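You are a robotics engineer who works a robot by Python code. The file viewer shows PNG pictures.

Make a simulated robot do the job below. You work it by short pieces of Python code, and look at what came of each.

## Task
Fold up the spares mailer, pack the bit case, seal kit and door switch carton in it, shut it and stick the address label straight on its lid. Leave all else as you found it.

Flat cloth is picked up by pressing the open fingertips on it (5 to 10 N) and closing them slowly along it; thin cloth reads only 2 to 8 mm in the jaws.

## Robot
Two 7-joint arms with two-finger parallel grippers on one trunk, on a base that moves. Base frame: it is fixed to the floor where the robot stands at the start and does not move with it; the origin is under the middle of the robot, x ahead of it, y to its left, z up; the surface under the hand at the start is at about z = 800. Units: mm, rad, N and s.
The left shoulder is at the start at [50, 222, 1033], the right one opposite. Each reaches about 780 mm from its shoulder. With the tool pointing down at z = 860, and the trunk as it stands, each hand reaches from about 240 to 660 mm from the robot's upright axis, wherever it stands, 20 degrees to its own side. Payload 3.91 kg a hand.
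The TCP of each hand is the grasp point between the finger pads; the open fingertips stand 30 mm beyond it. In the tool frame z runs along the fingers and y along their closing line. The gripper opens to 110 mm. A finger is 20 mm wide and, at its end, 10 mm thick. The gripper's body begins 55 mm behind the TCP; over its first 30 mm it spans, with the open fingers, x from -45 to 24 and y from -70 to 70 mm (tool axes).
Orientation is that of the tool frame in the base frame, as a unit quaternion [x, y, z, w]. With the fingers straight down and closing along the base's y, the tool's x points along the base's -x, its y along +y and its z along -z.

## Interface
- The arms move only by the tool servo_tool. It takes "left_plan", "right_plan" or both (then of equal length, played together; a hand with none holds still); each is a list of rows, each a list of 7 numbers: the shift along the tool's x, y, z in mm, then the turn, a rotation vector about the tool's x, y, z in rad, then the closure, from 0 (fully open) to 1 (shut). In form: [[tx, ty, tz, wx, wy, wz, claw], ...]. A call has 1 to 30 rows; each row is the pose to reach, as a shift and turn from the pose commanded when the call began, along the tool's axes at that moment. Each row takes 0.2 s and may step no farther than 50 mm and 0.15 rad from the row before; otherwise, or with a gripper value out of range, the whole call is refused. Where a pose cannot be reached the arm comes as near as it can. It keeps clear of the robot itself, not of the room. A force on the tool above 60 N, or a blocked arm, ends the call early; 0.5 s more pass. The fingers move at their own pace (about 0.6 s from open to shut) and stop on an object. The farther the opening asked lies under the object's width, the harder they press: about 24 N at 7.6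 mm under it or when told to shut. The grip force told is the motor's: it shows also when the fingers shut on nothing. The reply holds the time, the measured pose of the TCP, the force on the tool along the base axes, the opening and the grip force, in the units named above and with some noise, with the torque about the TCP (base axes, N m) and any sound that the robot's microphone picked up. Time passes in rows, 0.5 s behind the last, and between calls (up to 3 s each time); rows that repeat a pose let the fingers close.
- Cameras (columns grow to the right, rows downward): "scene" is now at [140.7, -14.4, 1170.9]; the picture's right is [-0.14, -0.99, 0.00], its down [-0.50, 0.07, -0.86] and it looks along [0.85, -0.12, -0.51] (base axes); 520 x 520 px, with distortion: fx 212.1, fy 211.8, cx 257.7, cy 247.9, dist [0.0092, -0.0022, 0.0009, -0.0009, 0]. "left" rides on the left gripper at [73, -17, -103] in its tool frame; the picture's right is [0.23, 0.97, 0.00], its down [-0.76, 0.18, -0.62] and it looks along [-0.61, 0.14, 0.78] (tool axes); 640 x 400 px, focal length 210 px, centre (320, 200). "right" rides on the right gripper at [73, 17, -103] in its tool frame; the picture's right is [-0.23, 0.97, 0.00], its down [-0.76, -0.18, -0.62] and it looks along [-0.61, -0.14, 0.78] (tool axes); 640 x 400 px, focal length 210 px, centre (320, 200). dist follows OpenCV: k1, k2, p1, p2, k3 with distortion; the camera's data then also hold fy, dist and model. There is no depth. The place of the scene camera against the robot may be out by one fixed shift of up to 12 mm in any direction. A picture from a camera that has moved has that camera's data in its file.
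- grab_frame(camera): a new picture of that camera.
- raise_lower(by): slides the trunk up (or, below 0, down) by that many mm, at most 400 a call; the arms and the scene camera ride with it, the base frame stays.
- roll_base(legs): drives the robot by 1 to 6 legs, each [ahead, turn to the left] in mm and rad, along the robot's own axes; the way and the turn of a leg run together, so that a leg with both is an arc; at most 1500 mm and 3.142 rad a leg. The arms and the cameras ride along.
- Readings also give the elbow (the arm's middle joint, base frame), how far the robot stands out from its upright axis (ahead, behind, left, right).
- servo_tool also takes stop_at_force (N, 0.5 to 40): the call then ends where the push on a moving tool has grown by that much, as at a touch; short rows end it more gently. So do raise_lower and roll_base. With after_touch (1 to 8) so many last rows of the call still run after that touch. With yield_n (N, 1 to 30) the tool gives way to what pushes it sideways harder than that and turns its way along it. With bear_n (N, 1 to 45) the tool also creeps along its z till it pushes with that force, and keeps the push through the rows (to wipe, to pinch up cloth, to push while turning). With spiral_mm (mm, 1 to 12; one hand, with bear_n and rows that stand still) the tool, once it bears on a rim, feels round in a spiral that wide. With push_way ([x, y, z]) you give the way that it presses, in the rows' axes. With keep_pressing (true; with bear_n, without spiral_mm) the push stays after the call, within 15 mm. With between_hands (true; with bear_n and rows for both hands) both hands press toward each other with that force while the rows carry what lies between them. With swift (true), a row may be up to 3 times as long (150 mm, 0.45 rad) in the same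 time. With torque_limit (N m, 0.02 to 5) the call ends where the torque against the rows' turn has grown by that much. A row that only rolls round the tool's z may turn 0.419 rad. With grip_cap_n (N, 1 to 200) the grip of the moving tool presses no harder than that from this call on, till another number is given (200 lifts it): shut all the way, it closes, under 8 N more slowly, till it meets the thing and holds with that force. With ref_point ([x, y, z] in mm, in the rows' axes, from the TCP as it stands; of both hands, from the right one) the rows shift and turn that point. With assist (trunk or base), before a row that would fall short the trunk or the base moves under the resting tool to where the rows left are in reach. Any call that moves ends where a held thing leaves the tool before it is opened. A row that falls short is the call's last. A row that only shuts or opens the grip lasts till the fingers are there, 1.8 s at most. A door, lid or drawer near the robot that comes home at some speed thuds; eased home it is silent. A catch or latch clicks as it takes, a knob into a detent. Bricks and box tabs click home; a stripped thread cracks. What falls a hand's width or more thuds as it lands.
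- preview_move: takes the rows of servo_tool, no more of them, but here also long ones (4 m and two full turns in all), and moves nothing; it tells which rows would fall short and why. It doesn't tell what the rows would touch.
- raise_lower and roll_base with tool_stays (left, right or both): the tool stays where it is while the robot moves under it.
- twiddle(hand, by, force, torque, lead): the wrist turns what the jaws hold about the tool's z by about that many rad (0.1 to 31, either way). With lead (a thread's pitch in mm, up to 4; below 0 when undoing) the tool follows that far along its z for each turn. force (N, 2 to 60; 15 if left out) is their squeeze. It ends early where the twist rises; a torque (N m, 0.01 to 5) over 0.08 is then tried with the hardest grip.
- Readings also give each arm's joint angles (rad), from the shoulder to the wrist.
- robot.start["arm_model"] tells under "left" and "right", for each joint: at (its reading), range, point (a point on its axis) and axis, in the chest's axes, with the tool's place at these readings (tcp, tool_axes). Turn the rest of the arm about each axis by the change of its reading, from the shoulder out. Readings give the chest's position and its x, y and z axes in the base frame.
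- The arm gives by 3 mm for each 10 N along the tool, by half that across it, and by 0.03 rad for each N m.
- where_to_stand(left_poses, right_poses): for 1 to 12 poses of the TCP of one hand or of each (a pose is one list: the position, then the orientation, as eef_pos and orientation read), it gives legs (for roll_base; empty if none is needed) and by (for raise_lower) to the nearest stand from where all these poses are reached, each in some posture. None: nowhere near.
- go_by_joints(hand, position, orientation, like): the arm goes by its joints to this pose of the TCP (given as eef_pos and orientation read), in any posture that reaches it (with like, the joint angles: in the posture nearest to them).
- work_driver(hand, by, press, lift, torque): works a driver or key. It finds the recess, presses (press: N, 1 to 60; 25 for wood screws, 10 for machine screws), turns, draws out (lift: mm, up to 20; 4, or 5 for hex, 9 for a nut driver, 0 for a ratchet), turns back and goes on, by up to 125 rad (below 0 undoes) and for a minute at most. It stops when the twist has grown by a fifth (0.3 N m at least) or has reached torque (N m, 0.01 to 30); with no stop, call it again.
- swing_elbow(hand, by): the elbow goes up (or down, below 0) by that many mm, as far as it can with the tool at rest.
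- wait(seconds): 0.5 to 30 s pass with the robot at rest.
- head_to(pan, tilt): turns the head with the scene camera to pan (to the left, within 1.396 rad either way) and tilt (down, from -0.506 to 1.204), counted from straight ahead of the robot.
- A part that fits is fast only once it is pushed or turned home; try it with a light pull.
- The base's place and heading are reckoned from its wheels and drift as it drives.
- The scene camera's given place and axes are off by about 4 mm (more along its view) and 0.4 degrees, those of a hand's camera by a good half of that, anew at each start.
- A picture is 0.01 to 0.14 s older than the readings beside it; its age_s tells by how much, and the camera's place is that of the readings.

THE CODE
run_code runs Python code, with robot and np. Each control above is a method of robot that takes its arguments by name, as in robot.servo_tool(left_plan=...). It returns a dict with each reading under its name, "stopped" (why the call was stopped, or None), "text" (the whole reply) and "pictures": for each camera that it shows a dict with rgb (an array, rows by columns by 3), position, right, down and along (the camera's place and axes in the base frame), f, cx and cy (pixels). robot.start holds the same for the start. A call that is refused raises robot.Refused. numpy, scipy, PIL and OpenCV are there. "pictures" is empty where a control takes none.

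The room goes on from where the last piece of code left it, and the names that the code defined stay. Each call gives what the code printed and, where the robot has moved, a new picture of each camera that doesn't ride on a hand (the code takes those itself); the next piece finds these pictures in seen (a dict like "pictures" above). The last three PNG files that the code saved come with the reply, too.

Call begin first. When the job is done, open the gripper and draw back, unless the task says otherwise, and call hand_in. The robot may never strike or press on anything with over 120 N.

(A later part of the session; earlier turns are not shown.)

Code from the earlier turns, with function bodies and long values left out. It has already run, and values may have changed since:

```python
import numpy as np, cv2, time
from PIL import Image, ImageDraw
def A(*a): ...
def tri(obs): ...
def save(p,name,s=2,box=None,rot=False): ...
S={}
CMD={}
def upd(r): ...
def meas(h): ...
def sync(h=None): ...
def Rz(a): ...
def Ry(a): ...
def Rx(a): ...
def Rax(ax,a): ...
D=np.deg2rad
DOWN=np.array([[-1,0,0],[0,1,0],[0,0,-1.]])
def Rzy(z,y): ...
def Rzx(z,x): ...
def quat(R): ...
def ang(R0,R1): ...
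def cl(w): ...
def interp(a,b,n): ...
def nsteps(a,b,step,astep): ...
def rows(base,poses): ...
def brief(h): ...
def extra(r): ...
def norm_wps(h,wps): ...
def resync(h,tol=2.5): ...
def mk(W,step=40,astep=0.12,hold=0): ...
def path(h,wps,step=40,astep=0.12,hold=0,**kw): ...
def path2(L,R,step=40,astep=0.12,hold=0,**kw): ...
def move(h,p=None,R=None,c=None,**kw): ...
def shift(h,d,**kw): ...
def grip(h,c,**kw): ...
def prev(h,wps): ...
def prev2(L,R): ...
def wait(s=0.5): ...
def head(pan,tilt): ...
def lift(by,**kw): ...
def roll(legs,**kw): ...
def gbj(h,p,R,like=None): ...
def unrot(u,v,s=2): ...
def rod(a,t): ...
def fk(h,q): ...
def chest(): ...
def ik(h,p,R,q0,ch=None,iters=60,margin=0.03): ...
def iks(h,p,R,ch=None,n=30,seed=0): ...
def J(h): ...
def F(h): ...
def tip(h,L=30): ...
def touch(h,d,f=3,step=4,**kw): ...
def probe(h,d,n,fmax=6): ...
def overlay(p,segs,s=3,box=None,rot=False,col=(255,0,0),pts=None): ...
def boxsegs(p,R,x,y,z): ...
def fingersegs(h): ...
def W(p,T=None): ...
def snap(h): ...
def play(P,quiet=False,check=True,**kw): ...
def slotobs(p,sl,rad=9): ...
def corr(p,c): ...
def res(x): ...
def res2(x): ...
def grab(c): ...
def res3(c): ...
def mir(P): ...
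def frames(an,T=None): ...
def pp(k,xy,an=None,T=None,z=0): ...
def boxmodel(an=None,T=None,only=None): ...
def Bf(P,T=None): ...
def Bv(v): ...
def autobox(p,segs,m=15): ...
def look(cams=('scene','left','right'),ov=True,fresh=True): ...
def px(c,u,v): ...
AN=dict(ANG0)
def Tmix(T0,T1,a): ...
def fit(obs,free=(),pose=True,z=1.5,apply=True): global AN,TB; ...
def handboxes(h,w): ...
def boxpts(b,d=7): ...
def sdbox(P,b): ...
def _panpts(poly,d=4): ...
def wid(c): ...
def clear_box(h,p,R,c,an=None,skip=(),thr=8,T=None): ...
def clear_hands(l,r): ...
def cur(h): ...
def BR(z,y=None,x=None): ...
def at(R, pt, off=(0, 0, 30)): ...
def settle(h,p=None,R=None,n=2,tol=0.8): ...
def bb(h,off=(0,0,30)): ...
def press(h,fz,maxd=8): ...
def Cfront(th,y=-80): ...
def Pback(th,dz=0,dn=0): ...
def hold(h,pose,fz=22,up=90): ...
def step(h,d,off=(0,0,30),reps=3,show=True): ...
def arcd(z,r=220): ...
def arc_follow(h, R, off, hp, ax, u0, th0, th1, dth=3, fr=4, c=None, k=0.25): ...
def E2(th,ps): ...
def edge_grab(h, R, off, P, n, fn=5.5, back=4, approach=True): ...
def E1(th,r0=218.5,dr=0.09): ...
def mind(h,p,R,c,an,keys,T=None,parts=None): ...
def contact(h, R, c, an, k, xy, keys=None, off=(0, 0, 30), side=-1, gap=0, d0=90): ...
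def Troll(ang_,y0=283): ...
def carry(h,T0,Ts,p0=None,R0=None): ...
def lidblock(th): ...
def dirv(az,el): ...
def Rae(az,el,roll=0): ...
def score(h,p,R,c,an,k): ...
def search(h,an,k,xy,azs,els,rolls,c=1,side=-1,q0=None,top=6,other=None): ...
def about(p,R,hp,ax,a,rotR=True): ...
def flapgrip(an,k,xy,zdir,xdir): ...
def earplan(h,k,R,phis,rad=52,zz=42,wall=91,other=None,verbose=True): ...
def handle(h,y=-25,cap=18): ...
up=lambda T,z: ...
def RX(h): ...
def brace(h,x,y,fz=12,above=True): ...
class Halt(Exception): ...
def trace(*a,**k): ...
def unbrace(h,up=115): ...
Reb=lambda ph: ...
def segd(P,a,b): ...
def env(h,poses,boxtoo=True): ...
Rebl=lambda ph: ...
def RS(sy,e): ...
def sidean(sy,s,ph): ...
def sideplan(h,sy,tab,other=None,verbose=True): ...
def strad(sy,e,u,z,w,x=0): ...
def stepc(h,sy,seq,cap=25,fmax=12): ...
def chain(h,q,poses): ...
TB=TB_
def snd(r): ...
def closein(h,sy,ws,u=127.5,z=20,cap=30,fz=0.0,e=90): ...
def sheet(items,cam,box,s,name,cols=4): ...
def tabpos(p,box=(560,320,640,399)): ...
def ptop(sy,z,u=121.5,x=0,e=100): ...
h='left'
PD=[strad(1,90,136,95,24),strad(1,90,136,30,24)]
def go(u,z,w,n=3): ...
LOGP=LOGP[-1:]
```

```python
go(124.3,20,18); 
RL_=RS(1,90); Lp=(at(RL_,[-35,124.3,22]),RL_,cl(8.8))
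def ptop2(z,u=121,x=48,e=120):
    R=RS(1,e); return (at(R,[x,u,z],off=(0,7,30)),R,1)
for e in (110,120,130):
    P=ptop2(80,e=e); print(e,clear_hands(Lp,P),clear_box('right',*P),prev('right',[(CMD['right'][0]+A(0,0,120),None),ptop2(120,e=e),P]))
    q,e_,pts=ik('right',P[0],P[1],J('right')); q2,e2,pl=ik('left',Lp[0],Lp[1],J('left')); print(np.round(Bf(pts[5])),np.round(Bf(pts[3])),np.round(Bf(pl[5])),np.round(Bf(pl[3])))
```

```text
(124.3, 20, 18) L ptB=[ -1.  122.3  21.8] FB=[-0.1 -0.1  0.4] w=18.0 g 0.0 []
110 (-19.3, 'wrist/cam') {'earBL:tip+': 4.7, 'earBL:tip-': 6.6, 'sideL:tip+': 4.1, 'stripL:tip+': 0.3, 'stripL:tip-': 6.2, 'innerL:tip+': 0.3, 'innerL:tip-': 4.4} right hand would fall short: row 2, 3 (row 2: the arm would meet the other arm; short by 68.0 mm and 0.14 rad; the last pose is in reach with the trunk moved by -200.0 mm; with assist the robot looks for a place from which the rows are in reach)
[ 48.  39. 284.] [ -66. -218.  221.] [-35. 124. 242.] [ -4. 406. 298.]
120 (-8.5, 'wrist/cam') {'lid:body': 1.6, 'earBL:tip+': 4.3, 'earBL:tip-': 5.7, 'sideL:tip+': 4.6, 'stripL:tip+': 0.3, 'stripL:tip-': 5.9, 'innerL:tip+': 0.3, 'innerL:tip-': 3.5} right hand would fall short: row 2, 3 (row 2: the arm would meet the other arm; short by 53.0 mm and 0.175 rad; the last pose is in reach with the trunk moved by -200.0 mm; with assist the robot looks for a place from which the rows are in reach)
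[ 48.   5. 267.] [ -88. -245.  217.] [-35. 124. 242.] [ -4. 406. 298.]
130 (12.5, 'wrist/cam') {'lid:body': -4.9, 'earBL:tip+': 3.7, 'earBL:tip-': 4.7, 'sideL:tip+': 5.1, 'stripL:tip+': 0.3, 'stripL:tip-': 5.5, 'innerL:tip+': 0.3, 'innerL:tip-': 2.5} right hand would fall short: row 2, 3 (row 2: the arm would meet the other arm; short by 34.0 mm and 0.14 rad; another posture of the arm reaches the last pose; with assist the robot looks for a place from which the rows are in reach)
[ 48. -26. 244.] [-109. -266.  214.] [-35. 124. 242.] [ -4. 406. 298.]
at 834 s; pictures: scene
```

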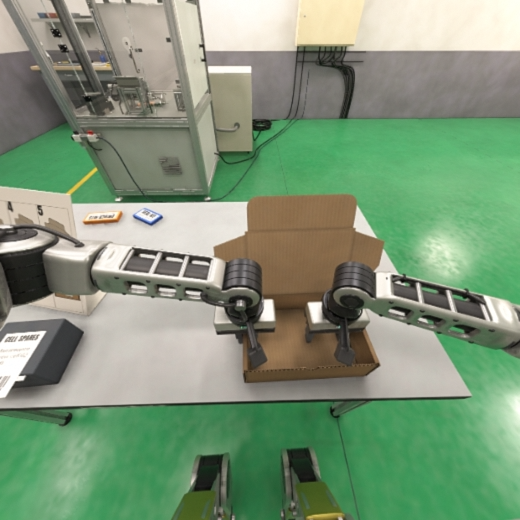

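```python
def pinch(tilt,w,x=-5,u=124.3,z=24,back=0):
    R=BR([np.sin(D(tilt)),0,-np.cos(D(tilt))],y=[0,1,0]); return (at(R,[x,u,z])-R[:,2]*back,R,cl(w))
an=dict(AN); an.update(sideL=89,stripL=90,innerL=90); AN.update(an)
for tilt in (25,32,38):
    Lp=pinch(tilt,10); print(tilt,clear_box('left',*Lp,skip=('sideL','stripL','innerL','earFL','earBL')))
    for e,x in ((105,45),(115,42)):
        P=ptop2(80,e=e,x=x); print('  ',e,clear_hands(Lp,P),clear_box('right',*P,skip=('sideL','stripL','innerL','earFL','earBL')),
          prev2([Lp,Lp,Lp],[(CMD['right'][0]+A(0,0,120),None),ptop2(120,e=e,x=x),P])[:150])
save(grab('right'),'b.png',2,rot=True)
```

```text
25 {}
   105 (-15.9, 'wrist/cam') {} every row is in reach
   115 (-16.0, 'wrist/cam') {} every row is in reach
32 {}
   105 (3.2, 'wrist/cam') {} every row is in reach
   115 (0.2, 'wrist/cam') {} every row is in reach
38 {'front:body': 0.8}
   105 (21.4, 'wrist/cam') {} every row is in reach
   115 (18.4, 'wrist/cam') {} every row is in reach
at 834 s; pictures: scene, b.png
```

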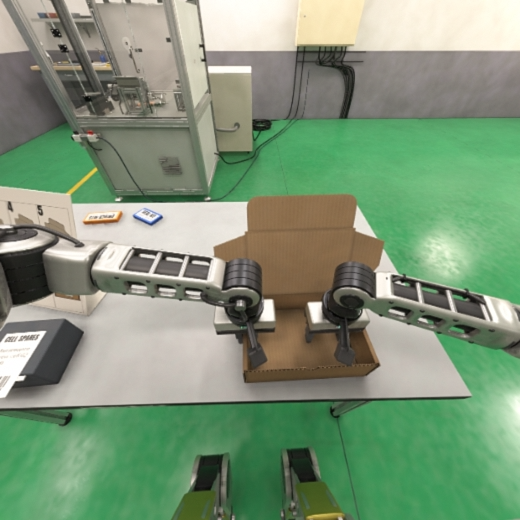

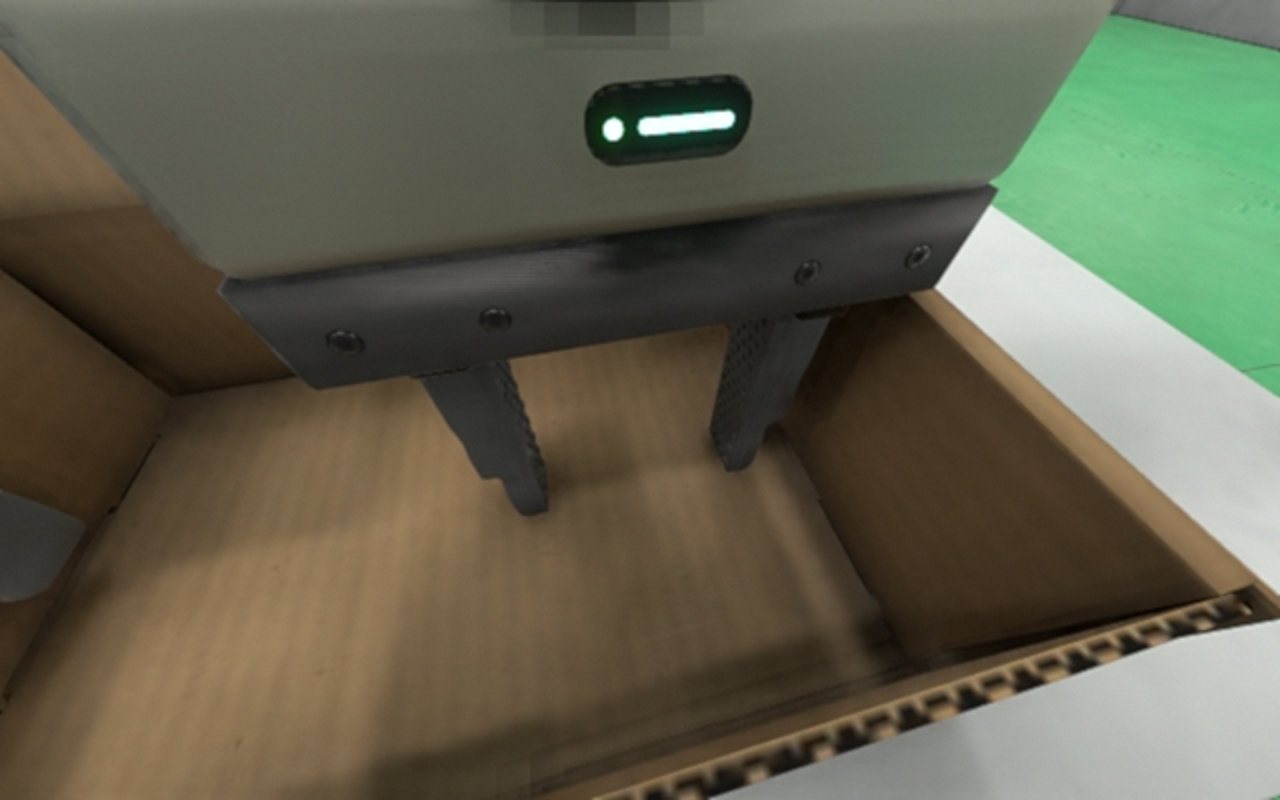

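```python
TB=(TB[0]+Bv([0,2.7,0]),TB[1])
path('left',[pinch(0,24,x=0,z=30),pinch(20,24,x=-3,z=32),pinch(38,24,z=33)],step=10,quiet=True); settle('left'); print(bb('left'))
r=play({'left':[pinch(38,8.6,z=33)]*4},quiet=True,check=False); print(bb('left'),S['left_finger_force'],snd(r))
sheet([(0,None,grab('right'))],'right',(45,205,100,265),5,'a.png',cols=5)
shift('right',[0,0,10],quiet=True); sync('right'); shift('right',[0,0,115],quiet=True)
P=lambda z: ptop2(z,e=106,x=45,u=122.5)
path('right',[P(125),P(90)],step=25,quiet=True); settle('right'); print(bb('right',off=(0,7,30)),bb('left'),S['left_finger_force'])
look(('left','right'),ov=False)
```

```text
L ptB=[ -5.1 124.6  33.3] FB=[-0.   0.5  0.2] w=24.3
L ptB=[ -5.2 124.   33.7] FB=[ 1.  -2.4  0. ] w=9.6 2.9 []
R ptB=[ 45.7 121.8  90.6] FB=[ 0.7 -0.5 -0.8] w=0.0 L ptB=[ -5.1 124.7  33.6] FB=[-0.3 -0.2  0.4] w=9.6 3.1
at 845 s; pictures: scene, a.png, left_.png, right_.png
```

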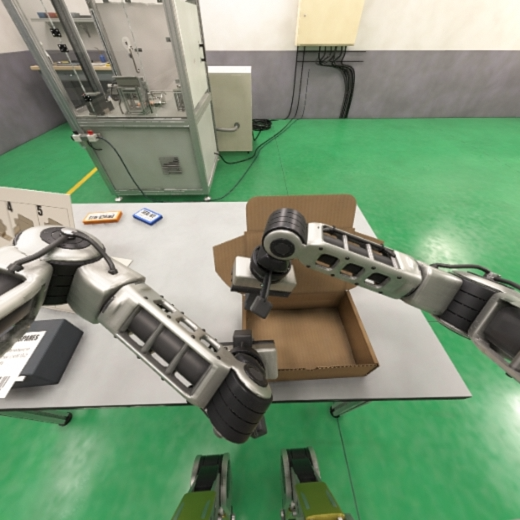

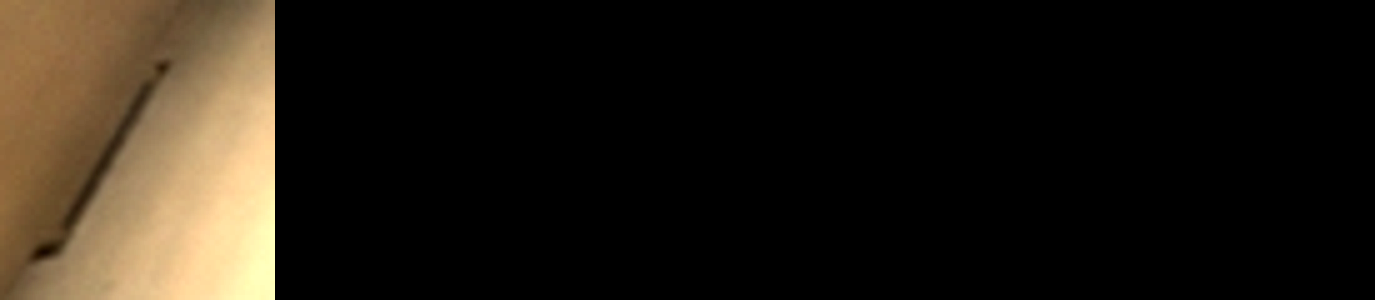

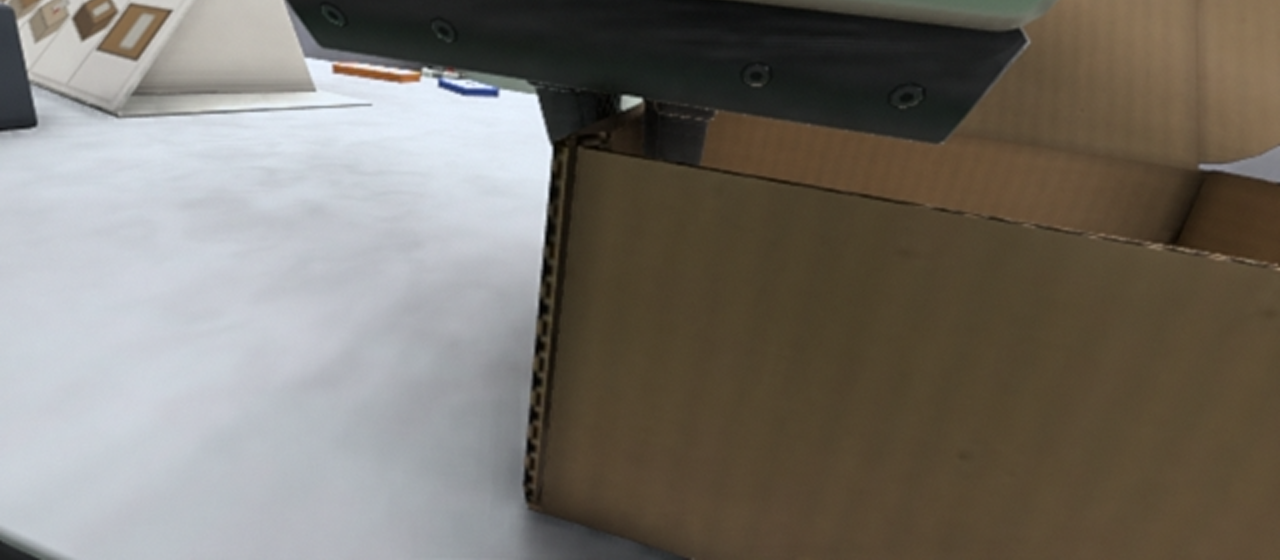

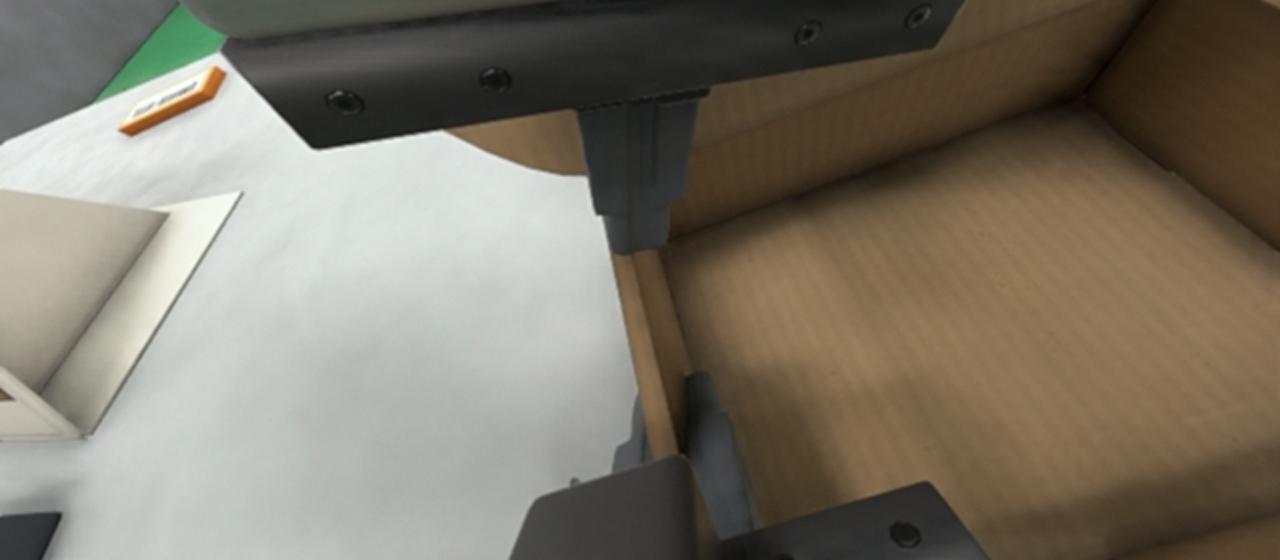

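```python
h='right'
for z in (83,81,79.5,78,76.5,75,73.5):
    r=play({h:[P(z)]*3},quiet=True,check=False); print(z,bb(h,off=(0,7,30)),'| L',np.round(F('left')@TB[1],1),S['left_width'],snd(r))
    if r['stopped'] or np.linalg.norm(F(h))>16: break
```

```text
83 R ptB=[ 45.  123.9  84.6] FB=[-0.2 -0.1 -0.2] w=0.0 | L [0.1 0.3 1.7] 9.6 []
81 R ptB=[ 45.9 123.1  81.3] FB=[1.  0.1 0.8] w=0.0 | L [ 0.3 -1.3  0.1] 9.6 []
79.5 R ptB=[ 45.2 123.8  81.2] FB=[-0.6 -0.   2.9] w=0.0 | L [-0.1  0.1  0.9] 9.6 []
78 R ptB=[ 45.2 124.   80.7] FB=[-0.5 -0.4  5.3] w=0.0 | L [0.5 0.7 0.7] 9.7 []
76.5 R ptB=[ 44.8 124.   80. ] FB=[-0.8 -1.5  7.6] w=0.0 | L [ 1.   0.7 -0.2] 9.7 []
75 R ptB=[ 44.8 123.8  79.7] FB=[-1.1 -0.6  9.8] w=0.0 | L [ 1.2 -0.2 -0.3] 9.6 []
73.5 R ptB=[ 44.8 123.8  79.6] FB=[-0.8 -0.2 10.3] w=0.0 | L [ 1.   0.3 -0.1] 9.6 ['heard: click, click']
at 850 s; pictures: scene
```

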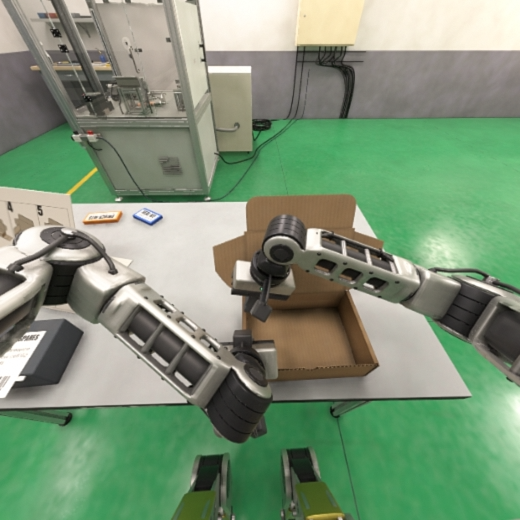

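```python
for z in (72,70.5):
    r=play({h:[P(z)]*3},quiet=True,check=False); print(z,bb(h,off=(0,7,30)),'| L',np.round(F('left')@TB[1],1),S['left_width'],snd(r))
    if r['stopped'] or np.linalg.norm(F(h))>17: break
r=play({'left':[(CMD['left'][0],CMD['left'][1],cl(24))]*3},quiet=True,check=False); print(snd(r))
r=path('right',[P(85),P(130)],quiet=True); print(snd(r))
RV=BR([0,0,-1],x=[-1,0,0])
path('right',[(at(RV,[0,-60,130]),RV,cl(60))],quiet=True)
path('left',[pinch(38,24,z=33,back=85),(at(RV,[-20,125,130]),RV,cl(60))],quiet=True)
look()
```

```text
72 R ptB=[ 45.3 123.   79.1] FB=[-1.6 -1.2 13.7] w=0.0 | L [1.2 0.4 0.1] 9.6 []
70.5 R ptB=[ 45.3 123.   79. ] FB=[-1.8 -2.4 15.9] w=0.0 | L [ 1.4  0.8 -0.4] 9.6 ['heard: click, click']
[]
[]
Traceback (most recent call last):
  File "code146", line 8, in <module>
    path('left',[pinch(38,24,z=33,back=85),(at(RV,[-20,125,130]),RV,cl(60))],quiet=True)
    ~~~~^^^^^^^^^^^^^^^^^^^^^^^^^^^^^^^^^^^^^^^^^^^^^^^^^^^^^^^^^^^^^^^^^^^^^^^^^^^^^^^^
  File "code22", line 11, in play
    if 'every row is in reach' not in r['text'] or 'short' in r['text']: raise RuntimeError('PREVIEW: '+r['text'])
                                                                         ^^^^^^^^^^^^^^^^^^^^^^^^^^^^^^^^^^^^^^^^^
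RuntimeError: PREVIEW: left hand would fall short: row 3 (row 3: the arm would meet the robot's body; short by 12.0 mm and 0.0 rad; another posture of the arm reaches the last pose; with assist the robot looks for a place from which the rows are in reach)
at 854 s; pictures: scene
```

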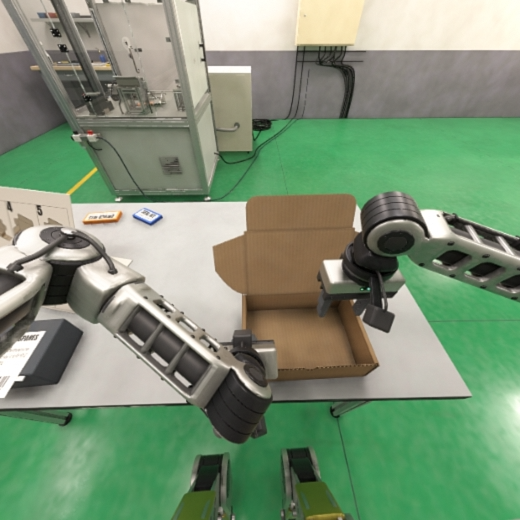

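```python
r=path('left',[pinch(15,24,z=45),pinch(0,24,z=100),(at(RV,[-20,125,130]),RV,cl(60))],quiet=True); print(snd(r))
look(ov=False)
```

```text
[]
at 857 s; pictures: scene, scene_.png, left_.png, right_.png
```

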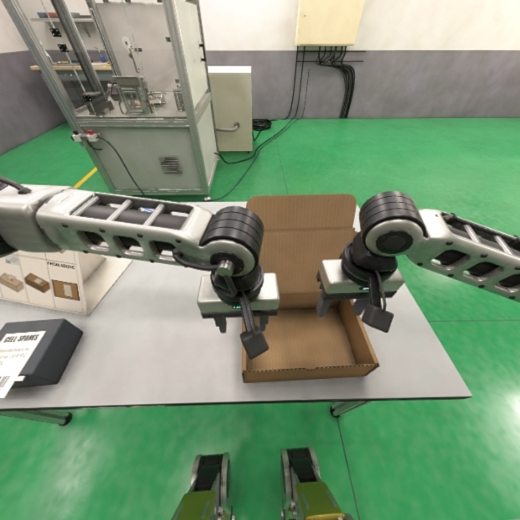

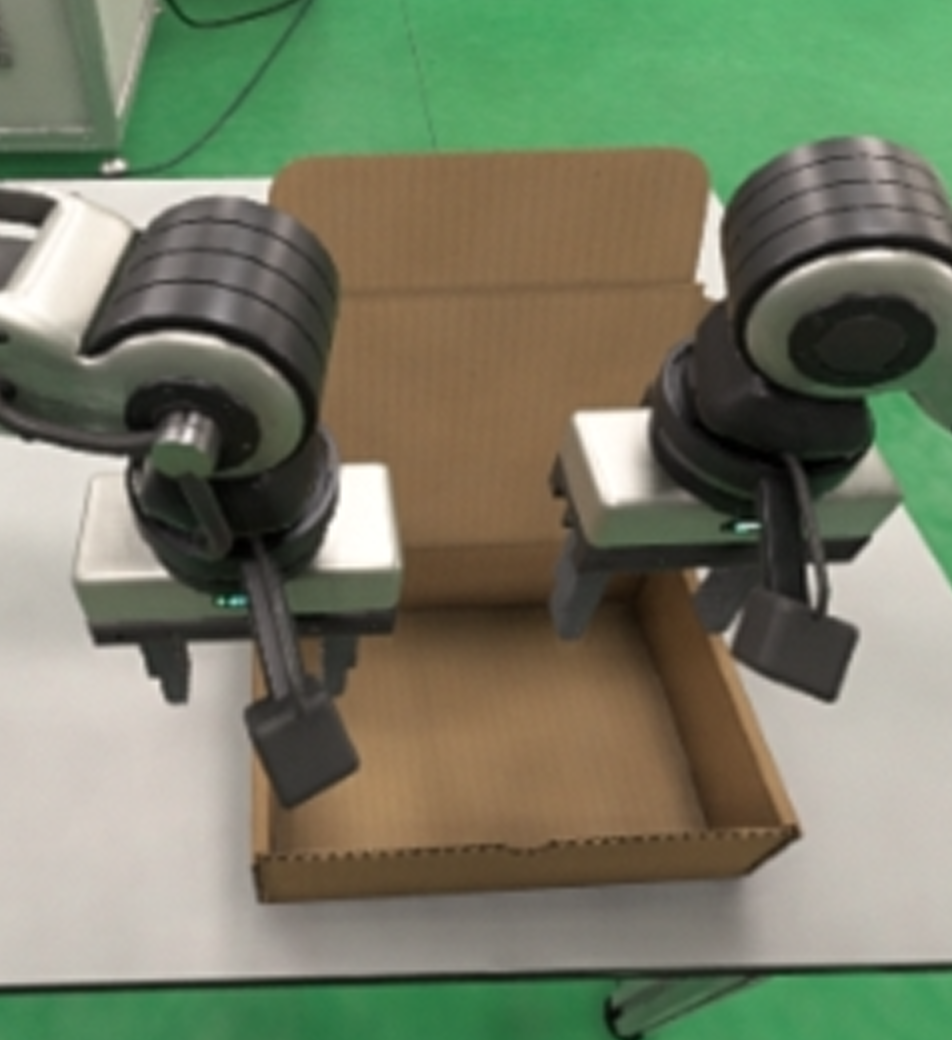

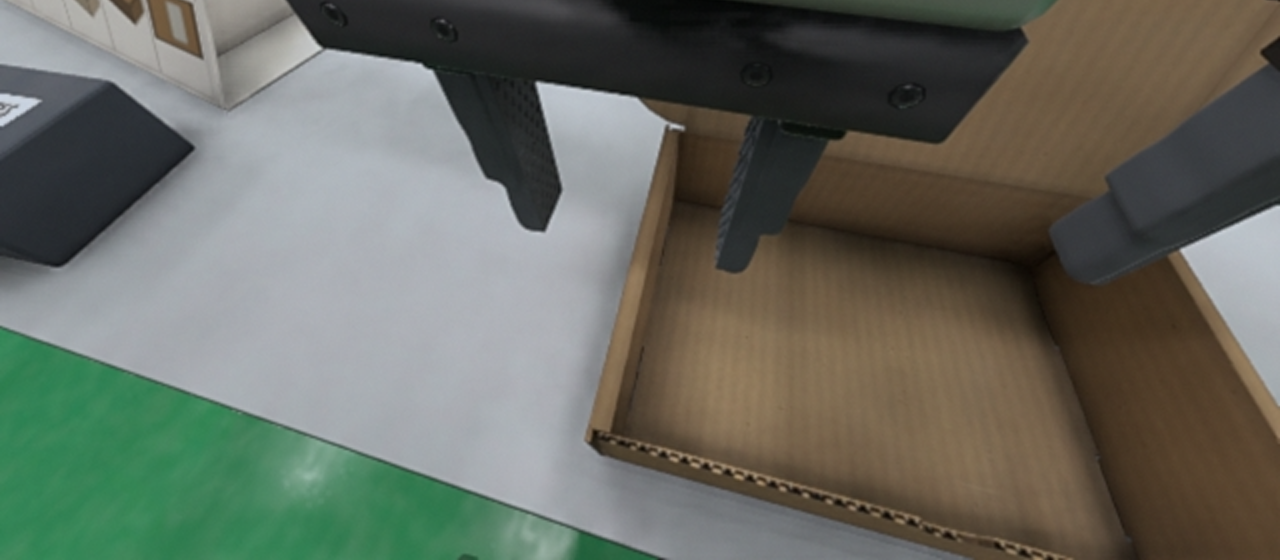

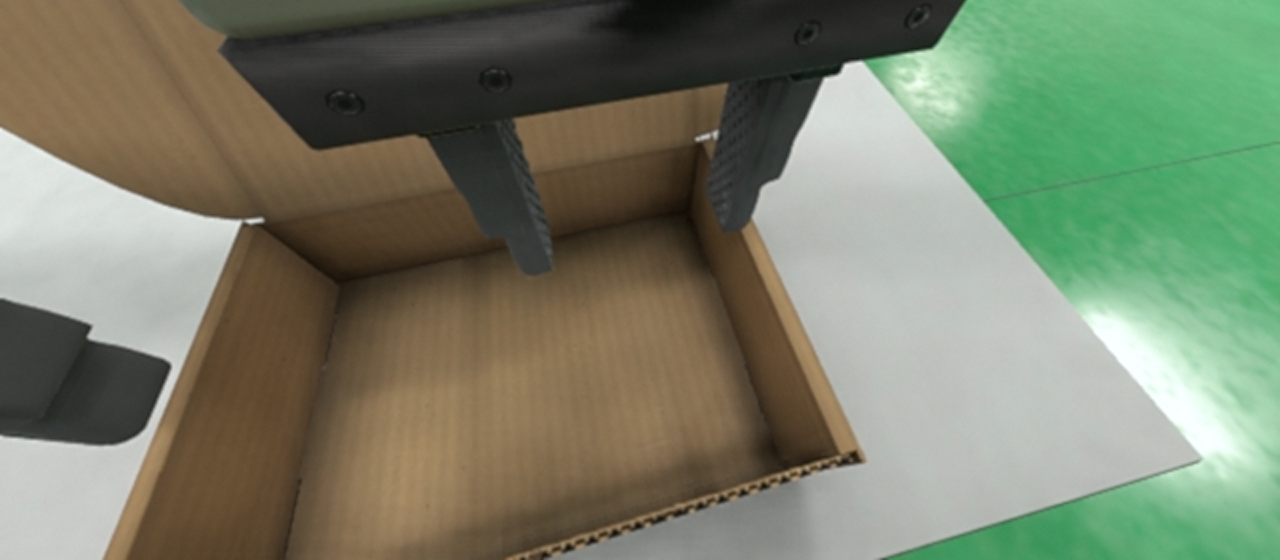

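```python
path('right',[(at(RV,[0,20,100]),RV,cl(40))][:0]+[(at(RV,[0,-40,120]),RV,cl(30))],quiet=True)
path('left',[(at(RV,[-20,200,140]),RV,cl(60))],quiet=True)
path('right',[(at(RV,[15,15,110]),RV,cl(30)),(at(RV,[15,15,14]),RV,cl(30))],quiet=True); wait(0.5)
p=grab('right'); a=np.array(Image.fromarray(p['rgb']).rotate(180).crop((0,120,640,400)).resize((1920,840),Image.BICUBIC)).astype(float)
Image.fromarray(np.clip(255*(a/255)**0.6,0,255).astype(np.uint8)).save('a.png')
```

```text
at 861 s; pictures: scene, a.png
```

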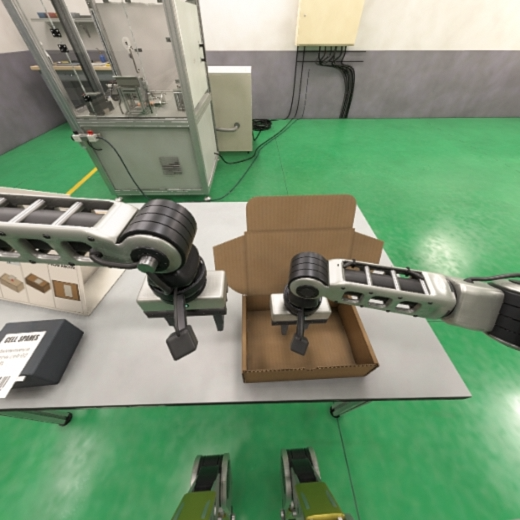

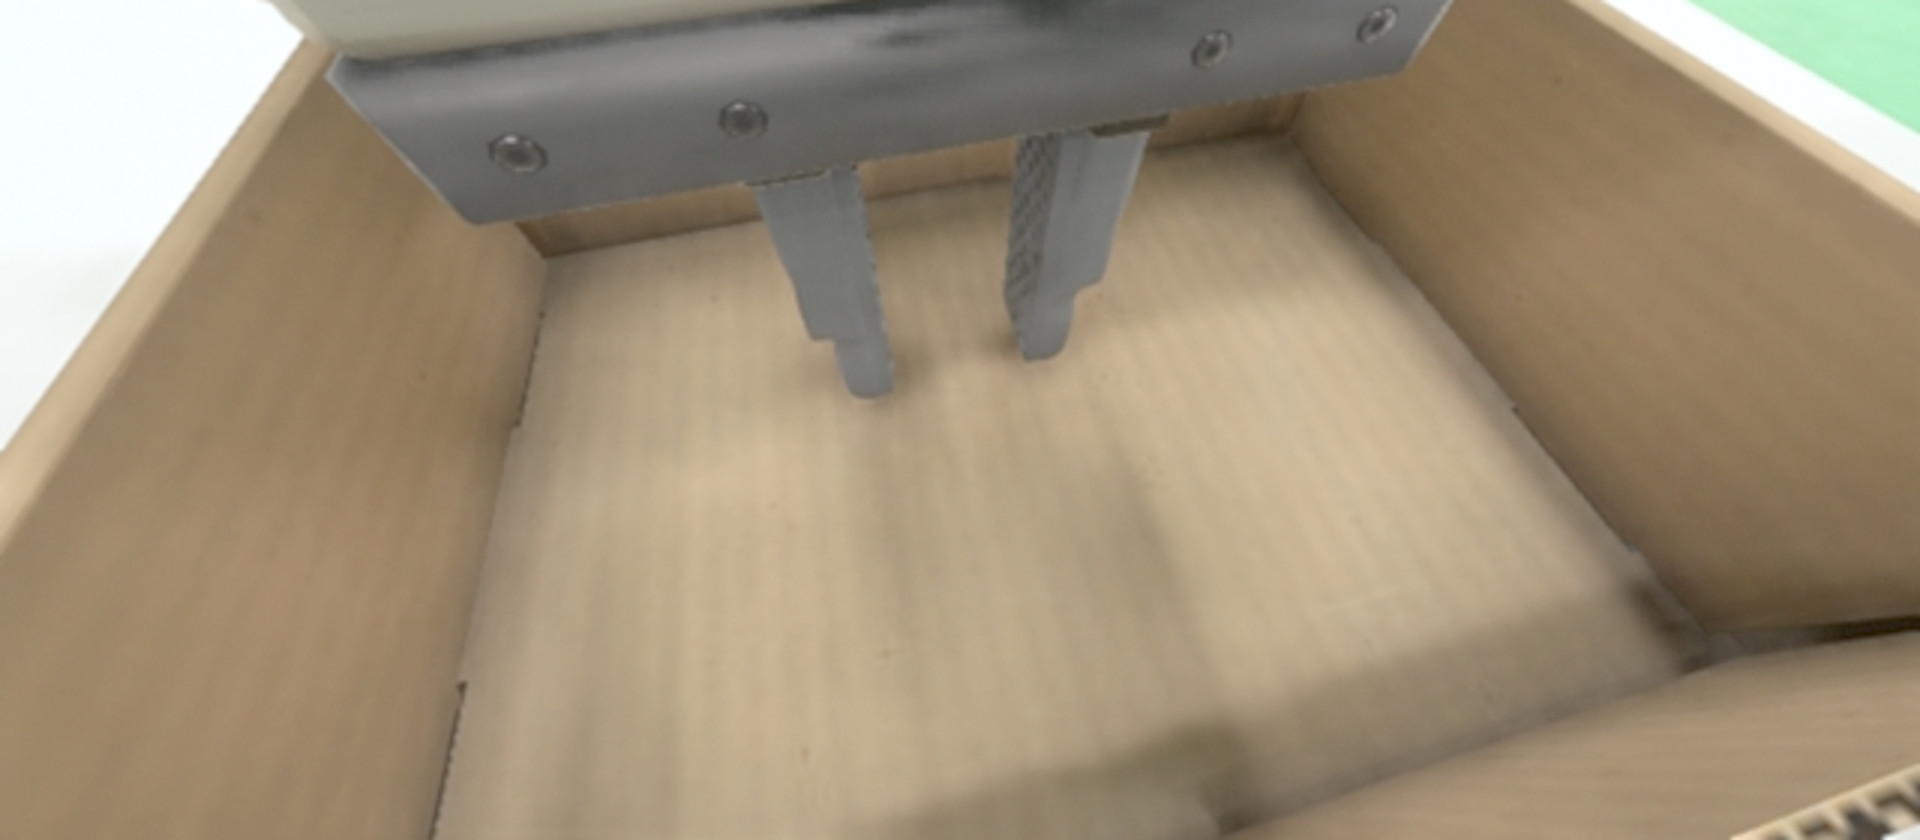

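```python
path('right',[(at(RV,[15,15,110]),RV,cl(30))],quiet=True)
path('left',[(at(RV,[-30,300,170]),RV,cl(60))],quiet=True)
print(clear_hands(cur('left'),P(80)))
path('right',[P(115),P(88)],step=25,quiet=True); settle('right')
for z in (83,81,79.5,78,76.5,75):
    r=play({h:[P(z)]*3},quiet=True,check=False); print(z,bb(h,off=(0,7,30)),snd(r))
    if r['stopped'] or np.linalg.norm(F(h))>7: break
path('right',[P(86),P(125),(at(RV,[-20,-40,140]),RV,cl(60))],quiet=True)
```

```text
(85.0, 'body/body')
83 R ptB=[ 44.8 123.5  82.8] FB=[0.  0.  0.7] w=0.0 []
81 R ptB=[ 45.4 121.9  80.3] FB=[-0.3 -0.   1. ] w=0.0 []
79.5 R ptB=[ 44.6 122.6  81.2] FB=[0.3 0.9 2.8] w=0.0 []
78 R ptB=[ 45.1 122.7  79. ] FB=[0.5 2.  4.7] w=0.0 []
76.5 R ptB=[ 45.  122.9  78.6] FB=[0.2 2.5 8.4] w=0.0 []
at 871 s; pictures: scene
```

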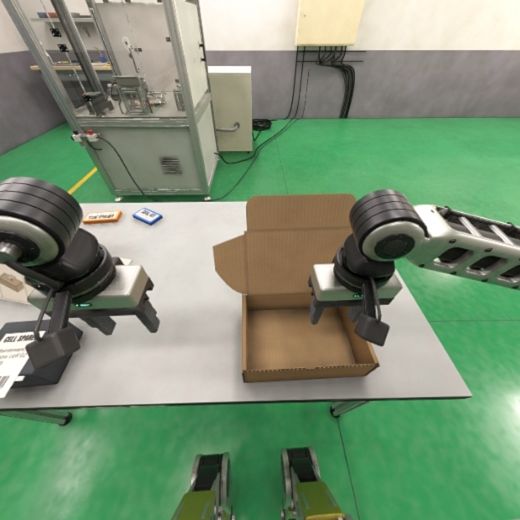

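```python
path('left',[(at(RV,[-40,130,150]),RV,cl(60))],quiet=True)
head(0.55,0.45); wait(0.5); p1=grab('scene'); save(p1,'a.png',3,(40,100,480,440))
head(1.1,0.6); wait(0.5); p2=grab('scene'); save(p2,'b.png',2.5)
```

```text
at 876 s; pictures: scene, a.png, b.png
```

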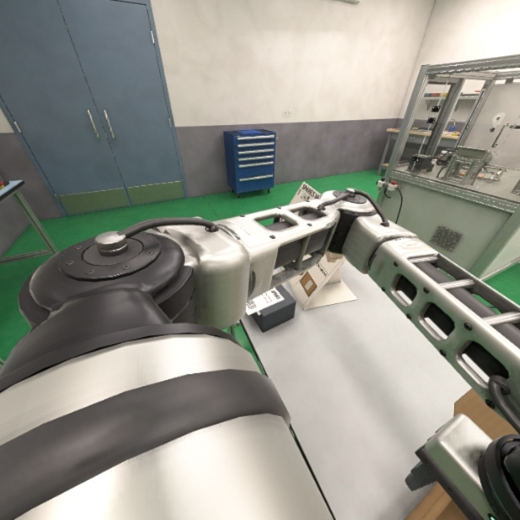

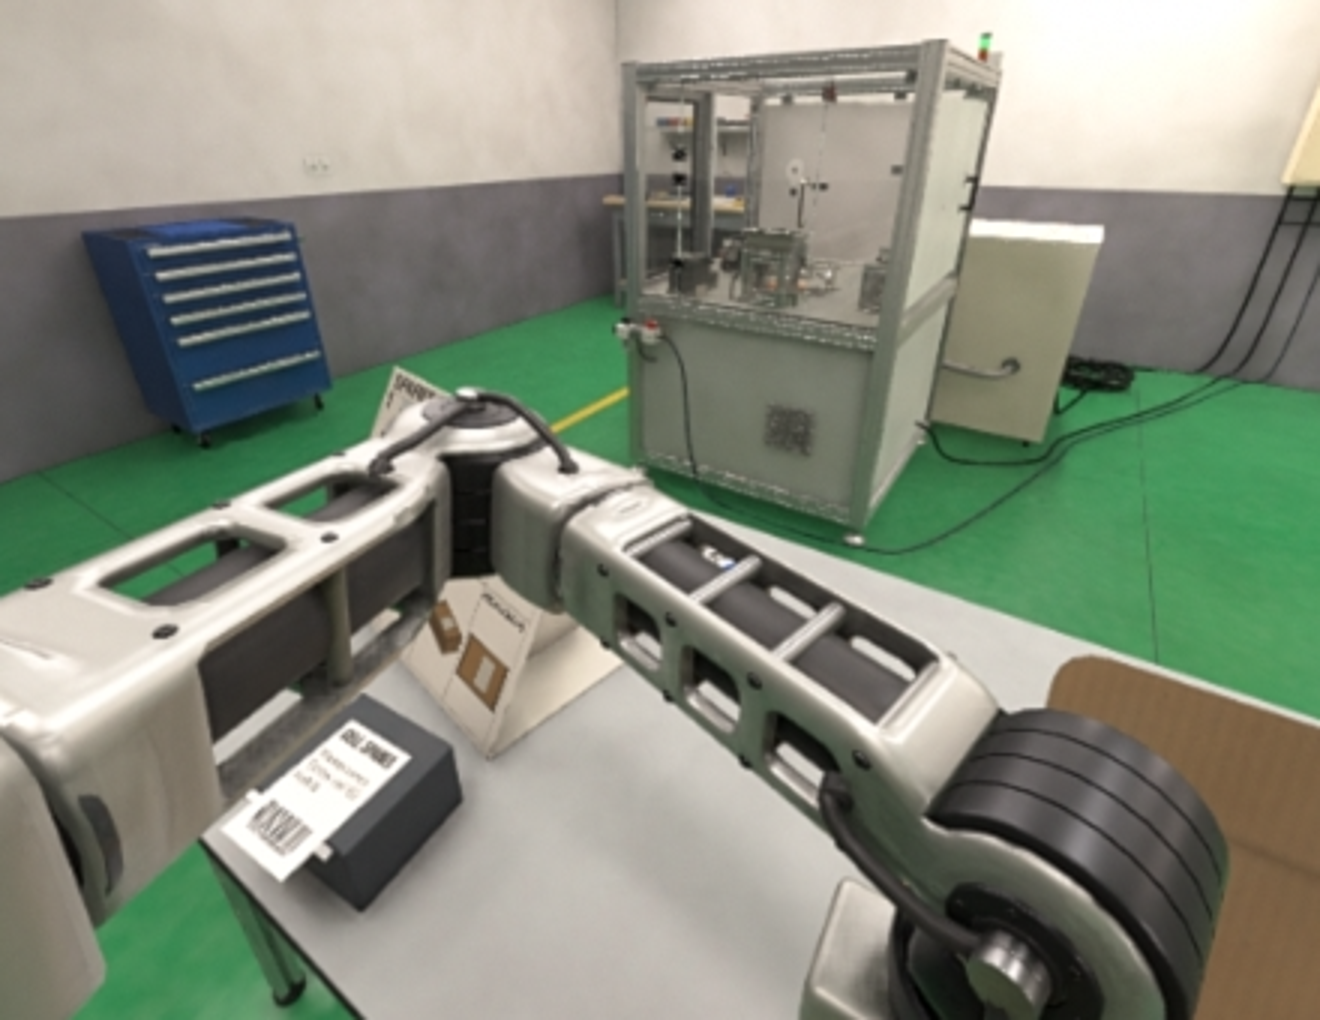

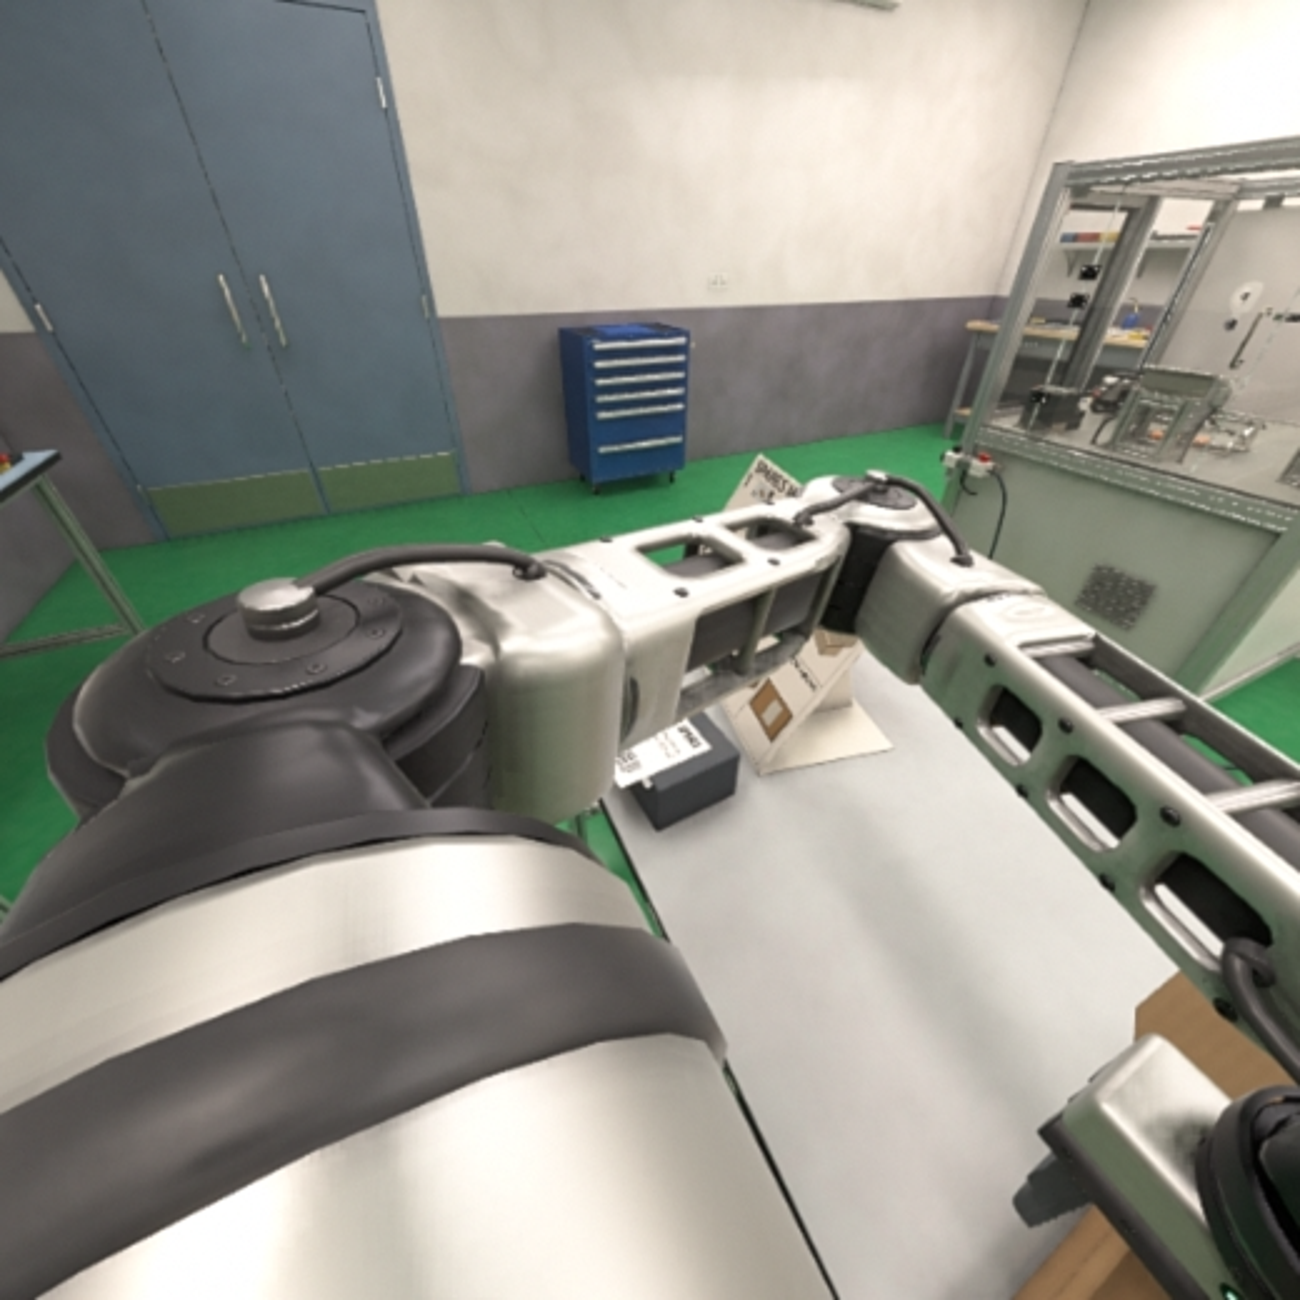

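```python
def Rw(az,el,roll=0): return Rzx(dirv(az,el),[0,0,1] if el<89 else dirv(az,0))@Rz(D(roll))
print(J('left'))
for roll_ in (0,):
  for az,el,p in ((45,25,A(860,-370,1090)),(30,30,A(860,-380,1090))):
    Rv=Rw(az,el,roll_)
    wp=[(A(480,-470,1010),DOWN,cl(90)),(A(520,-440,1030),Rz(1.6)@DOWN),(A(540,-430,1040),Rz(3.14)@DOWN),(A(680,-410,1080),Rw(az/2,55)),(p,Rv)]
    Pp=mk({'left':wp},step=60,astep=0.3)['left']
    print(az,len(Pp),prev('left',Pp),env('left',Pp),[c for c in (clear_box('left',*x,thr=25) for x in Pp) if c])
```

```text
[ 1.463  0.316 -1.625  2.155 -1.702  1.559 -1.306]
45 22 left hand would fall short: row 15, 16, 17, 18, 19, 20, 21, 22 (row 15: joint 7 at its end (1 is at the shoulder); short by 2.0 mm and 1.99 rad; another posture of the arm reaches the last pose; with assist the robot looks for a place from which the rows are in reach) ((84, 19, 'hand'), (123, 21, 'forearm-box')) []
30 22 left hand would fall short: row 15, 16, 17, 18, 19, 20, 21, 22 (row 15: joint 7 at its end (1 is at the shoulder); short by 2.0 mm and 1.99 rad; another posture of the arm reaches the last pose; with assist the robot looks for a place from which the rows are in reach) ((89, 19, 'hand'), (149, 21, 'forearm-box')) []
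at 876 s; pictures: scene
```

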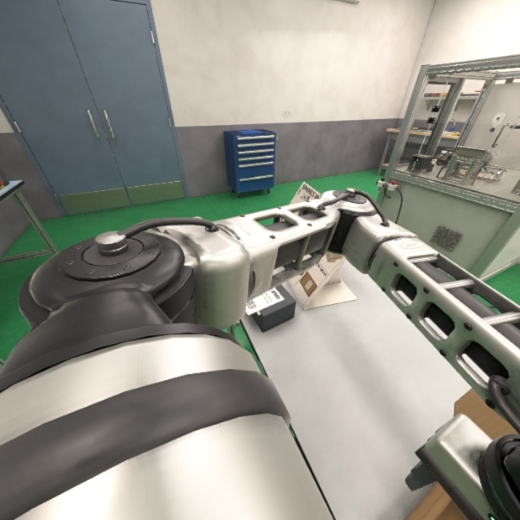

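```python
Rv=Rw(50,55,180); pv=A(860,-370,990)
wp=[(A(500,-460,1000),DOWN,cl(100)),(A(680,-410,1000),Rw(20,68,180)),(pv,Rv)]
Pp=mk({'left':wp},step=30,astep=0.15)['left']
e_=env('left',Pp); print(len(Pp),prev('left',Pp),e_,[c for c in (clear_box('left',*x,thr=25) for x in Pp) if c])
if e_[0][0]>40 and e_[1][0]>30:
    path('left',wp,quiet=True); wait(0.5); pL=grab('left'); save(pL,'a.png',3,(0,0,640,280),rot=True); print(S['left_elbow'])
```

```text
19 every row is in reach ((74, 14, 'hand'), (150, 15, 'forearm-box')) []
[529.4, -334.8, 1183.6]
at 880 s; pictures: scene, a.png
```

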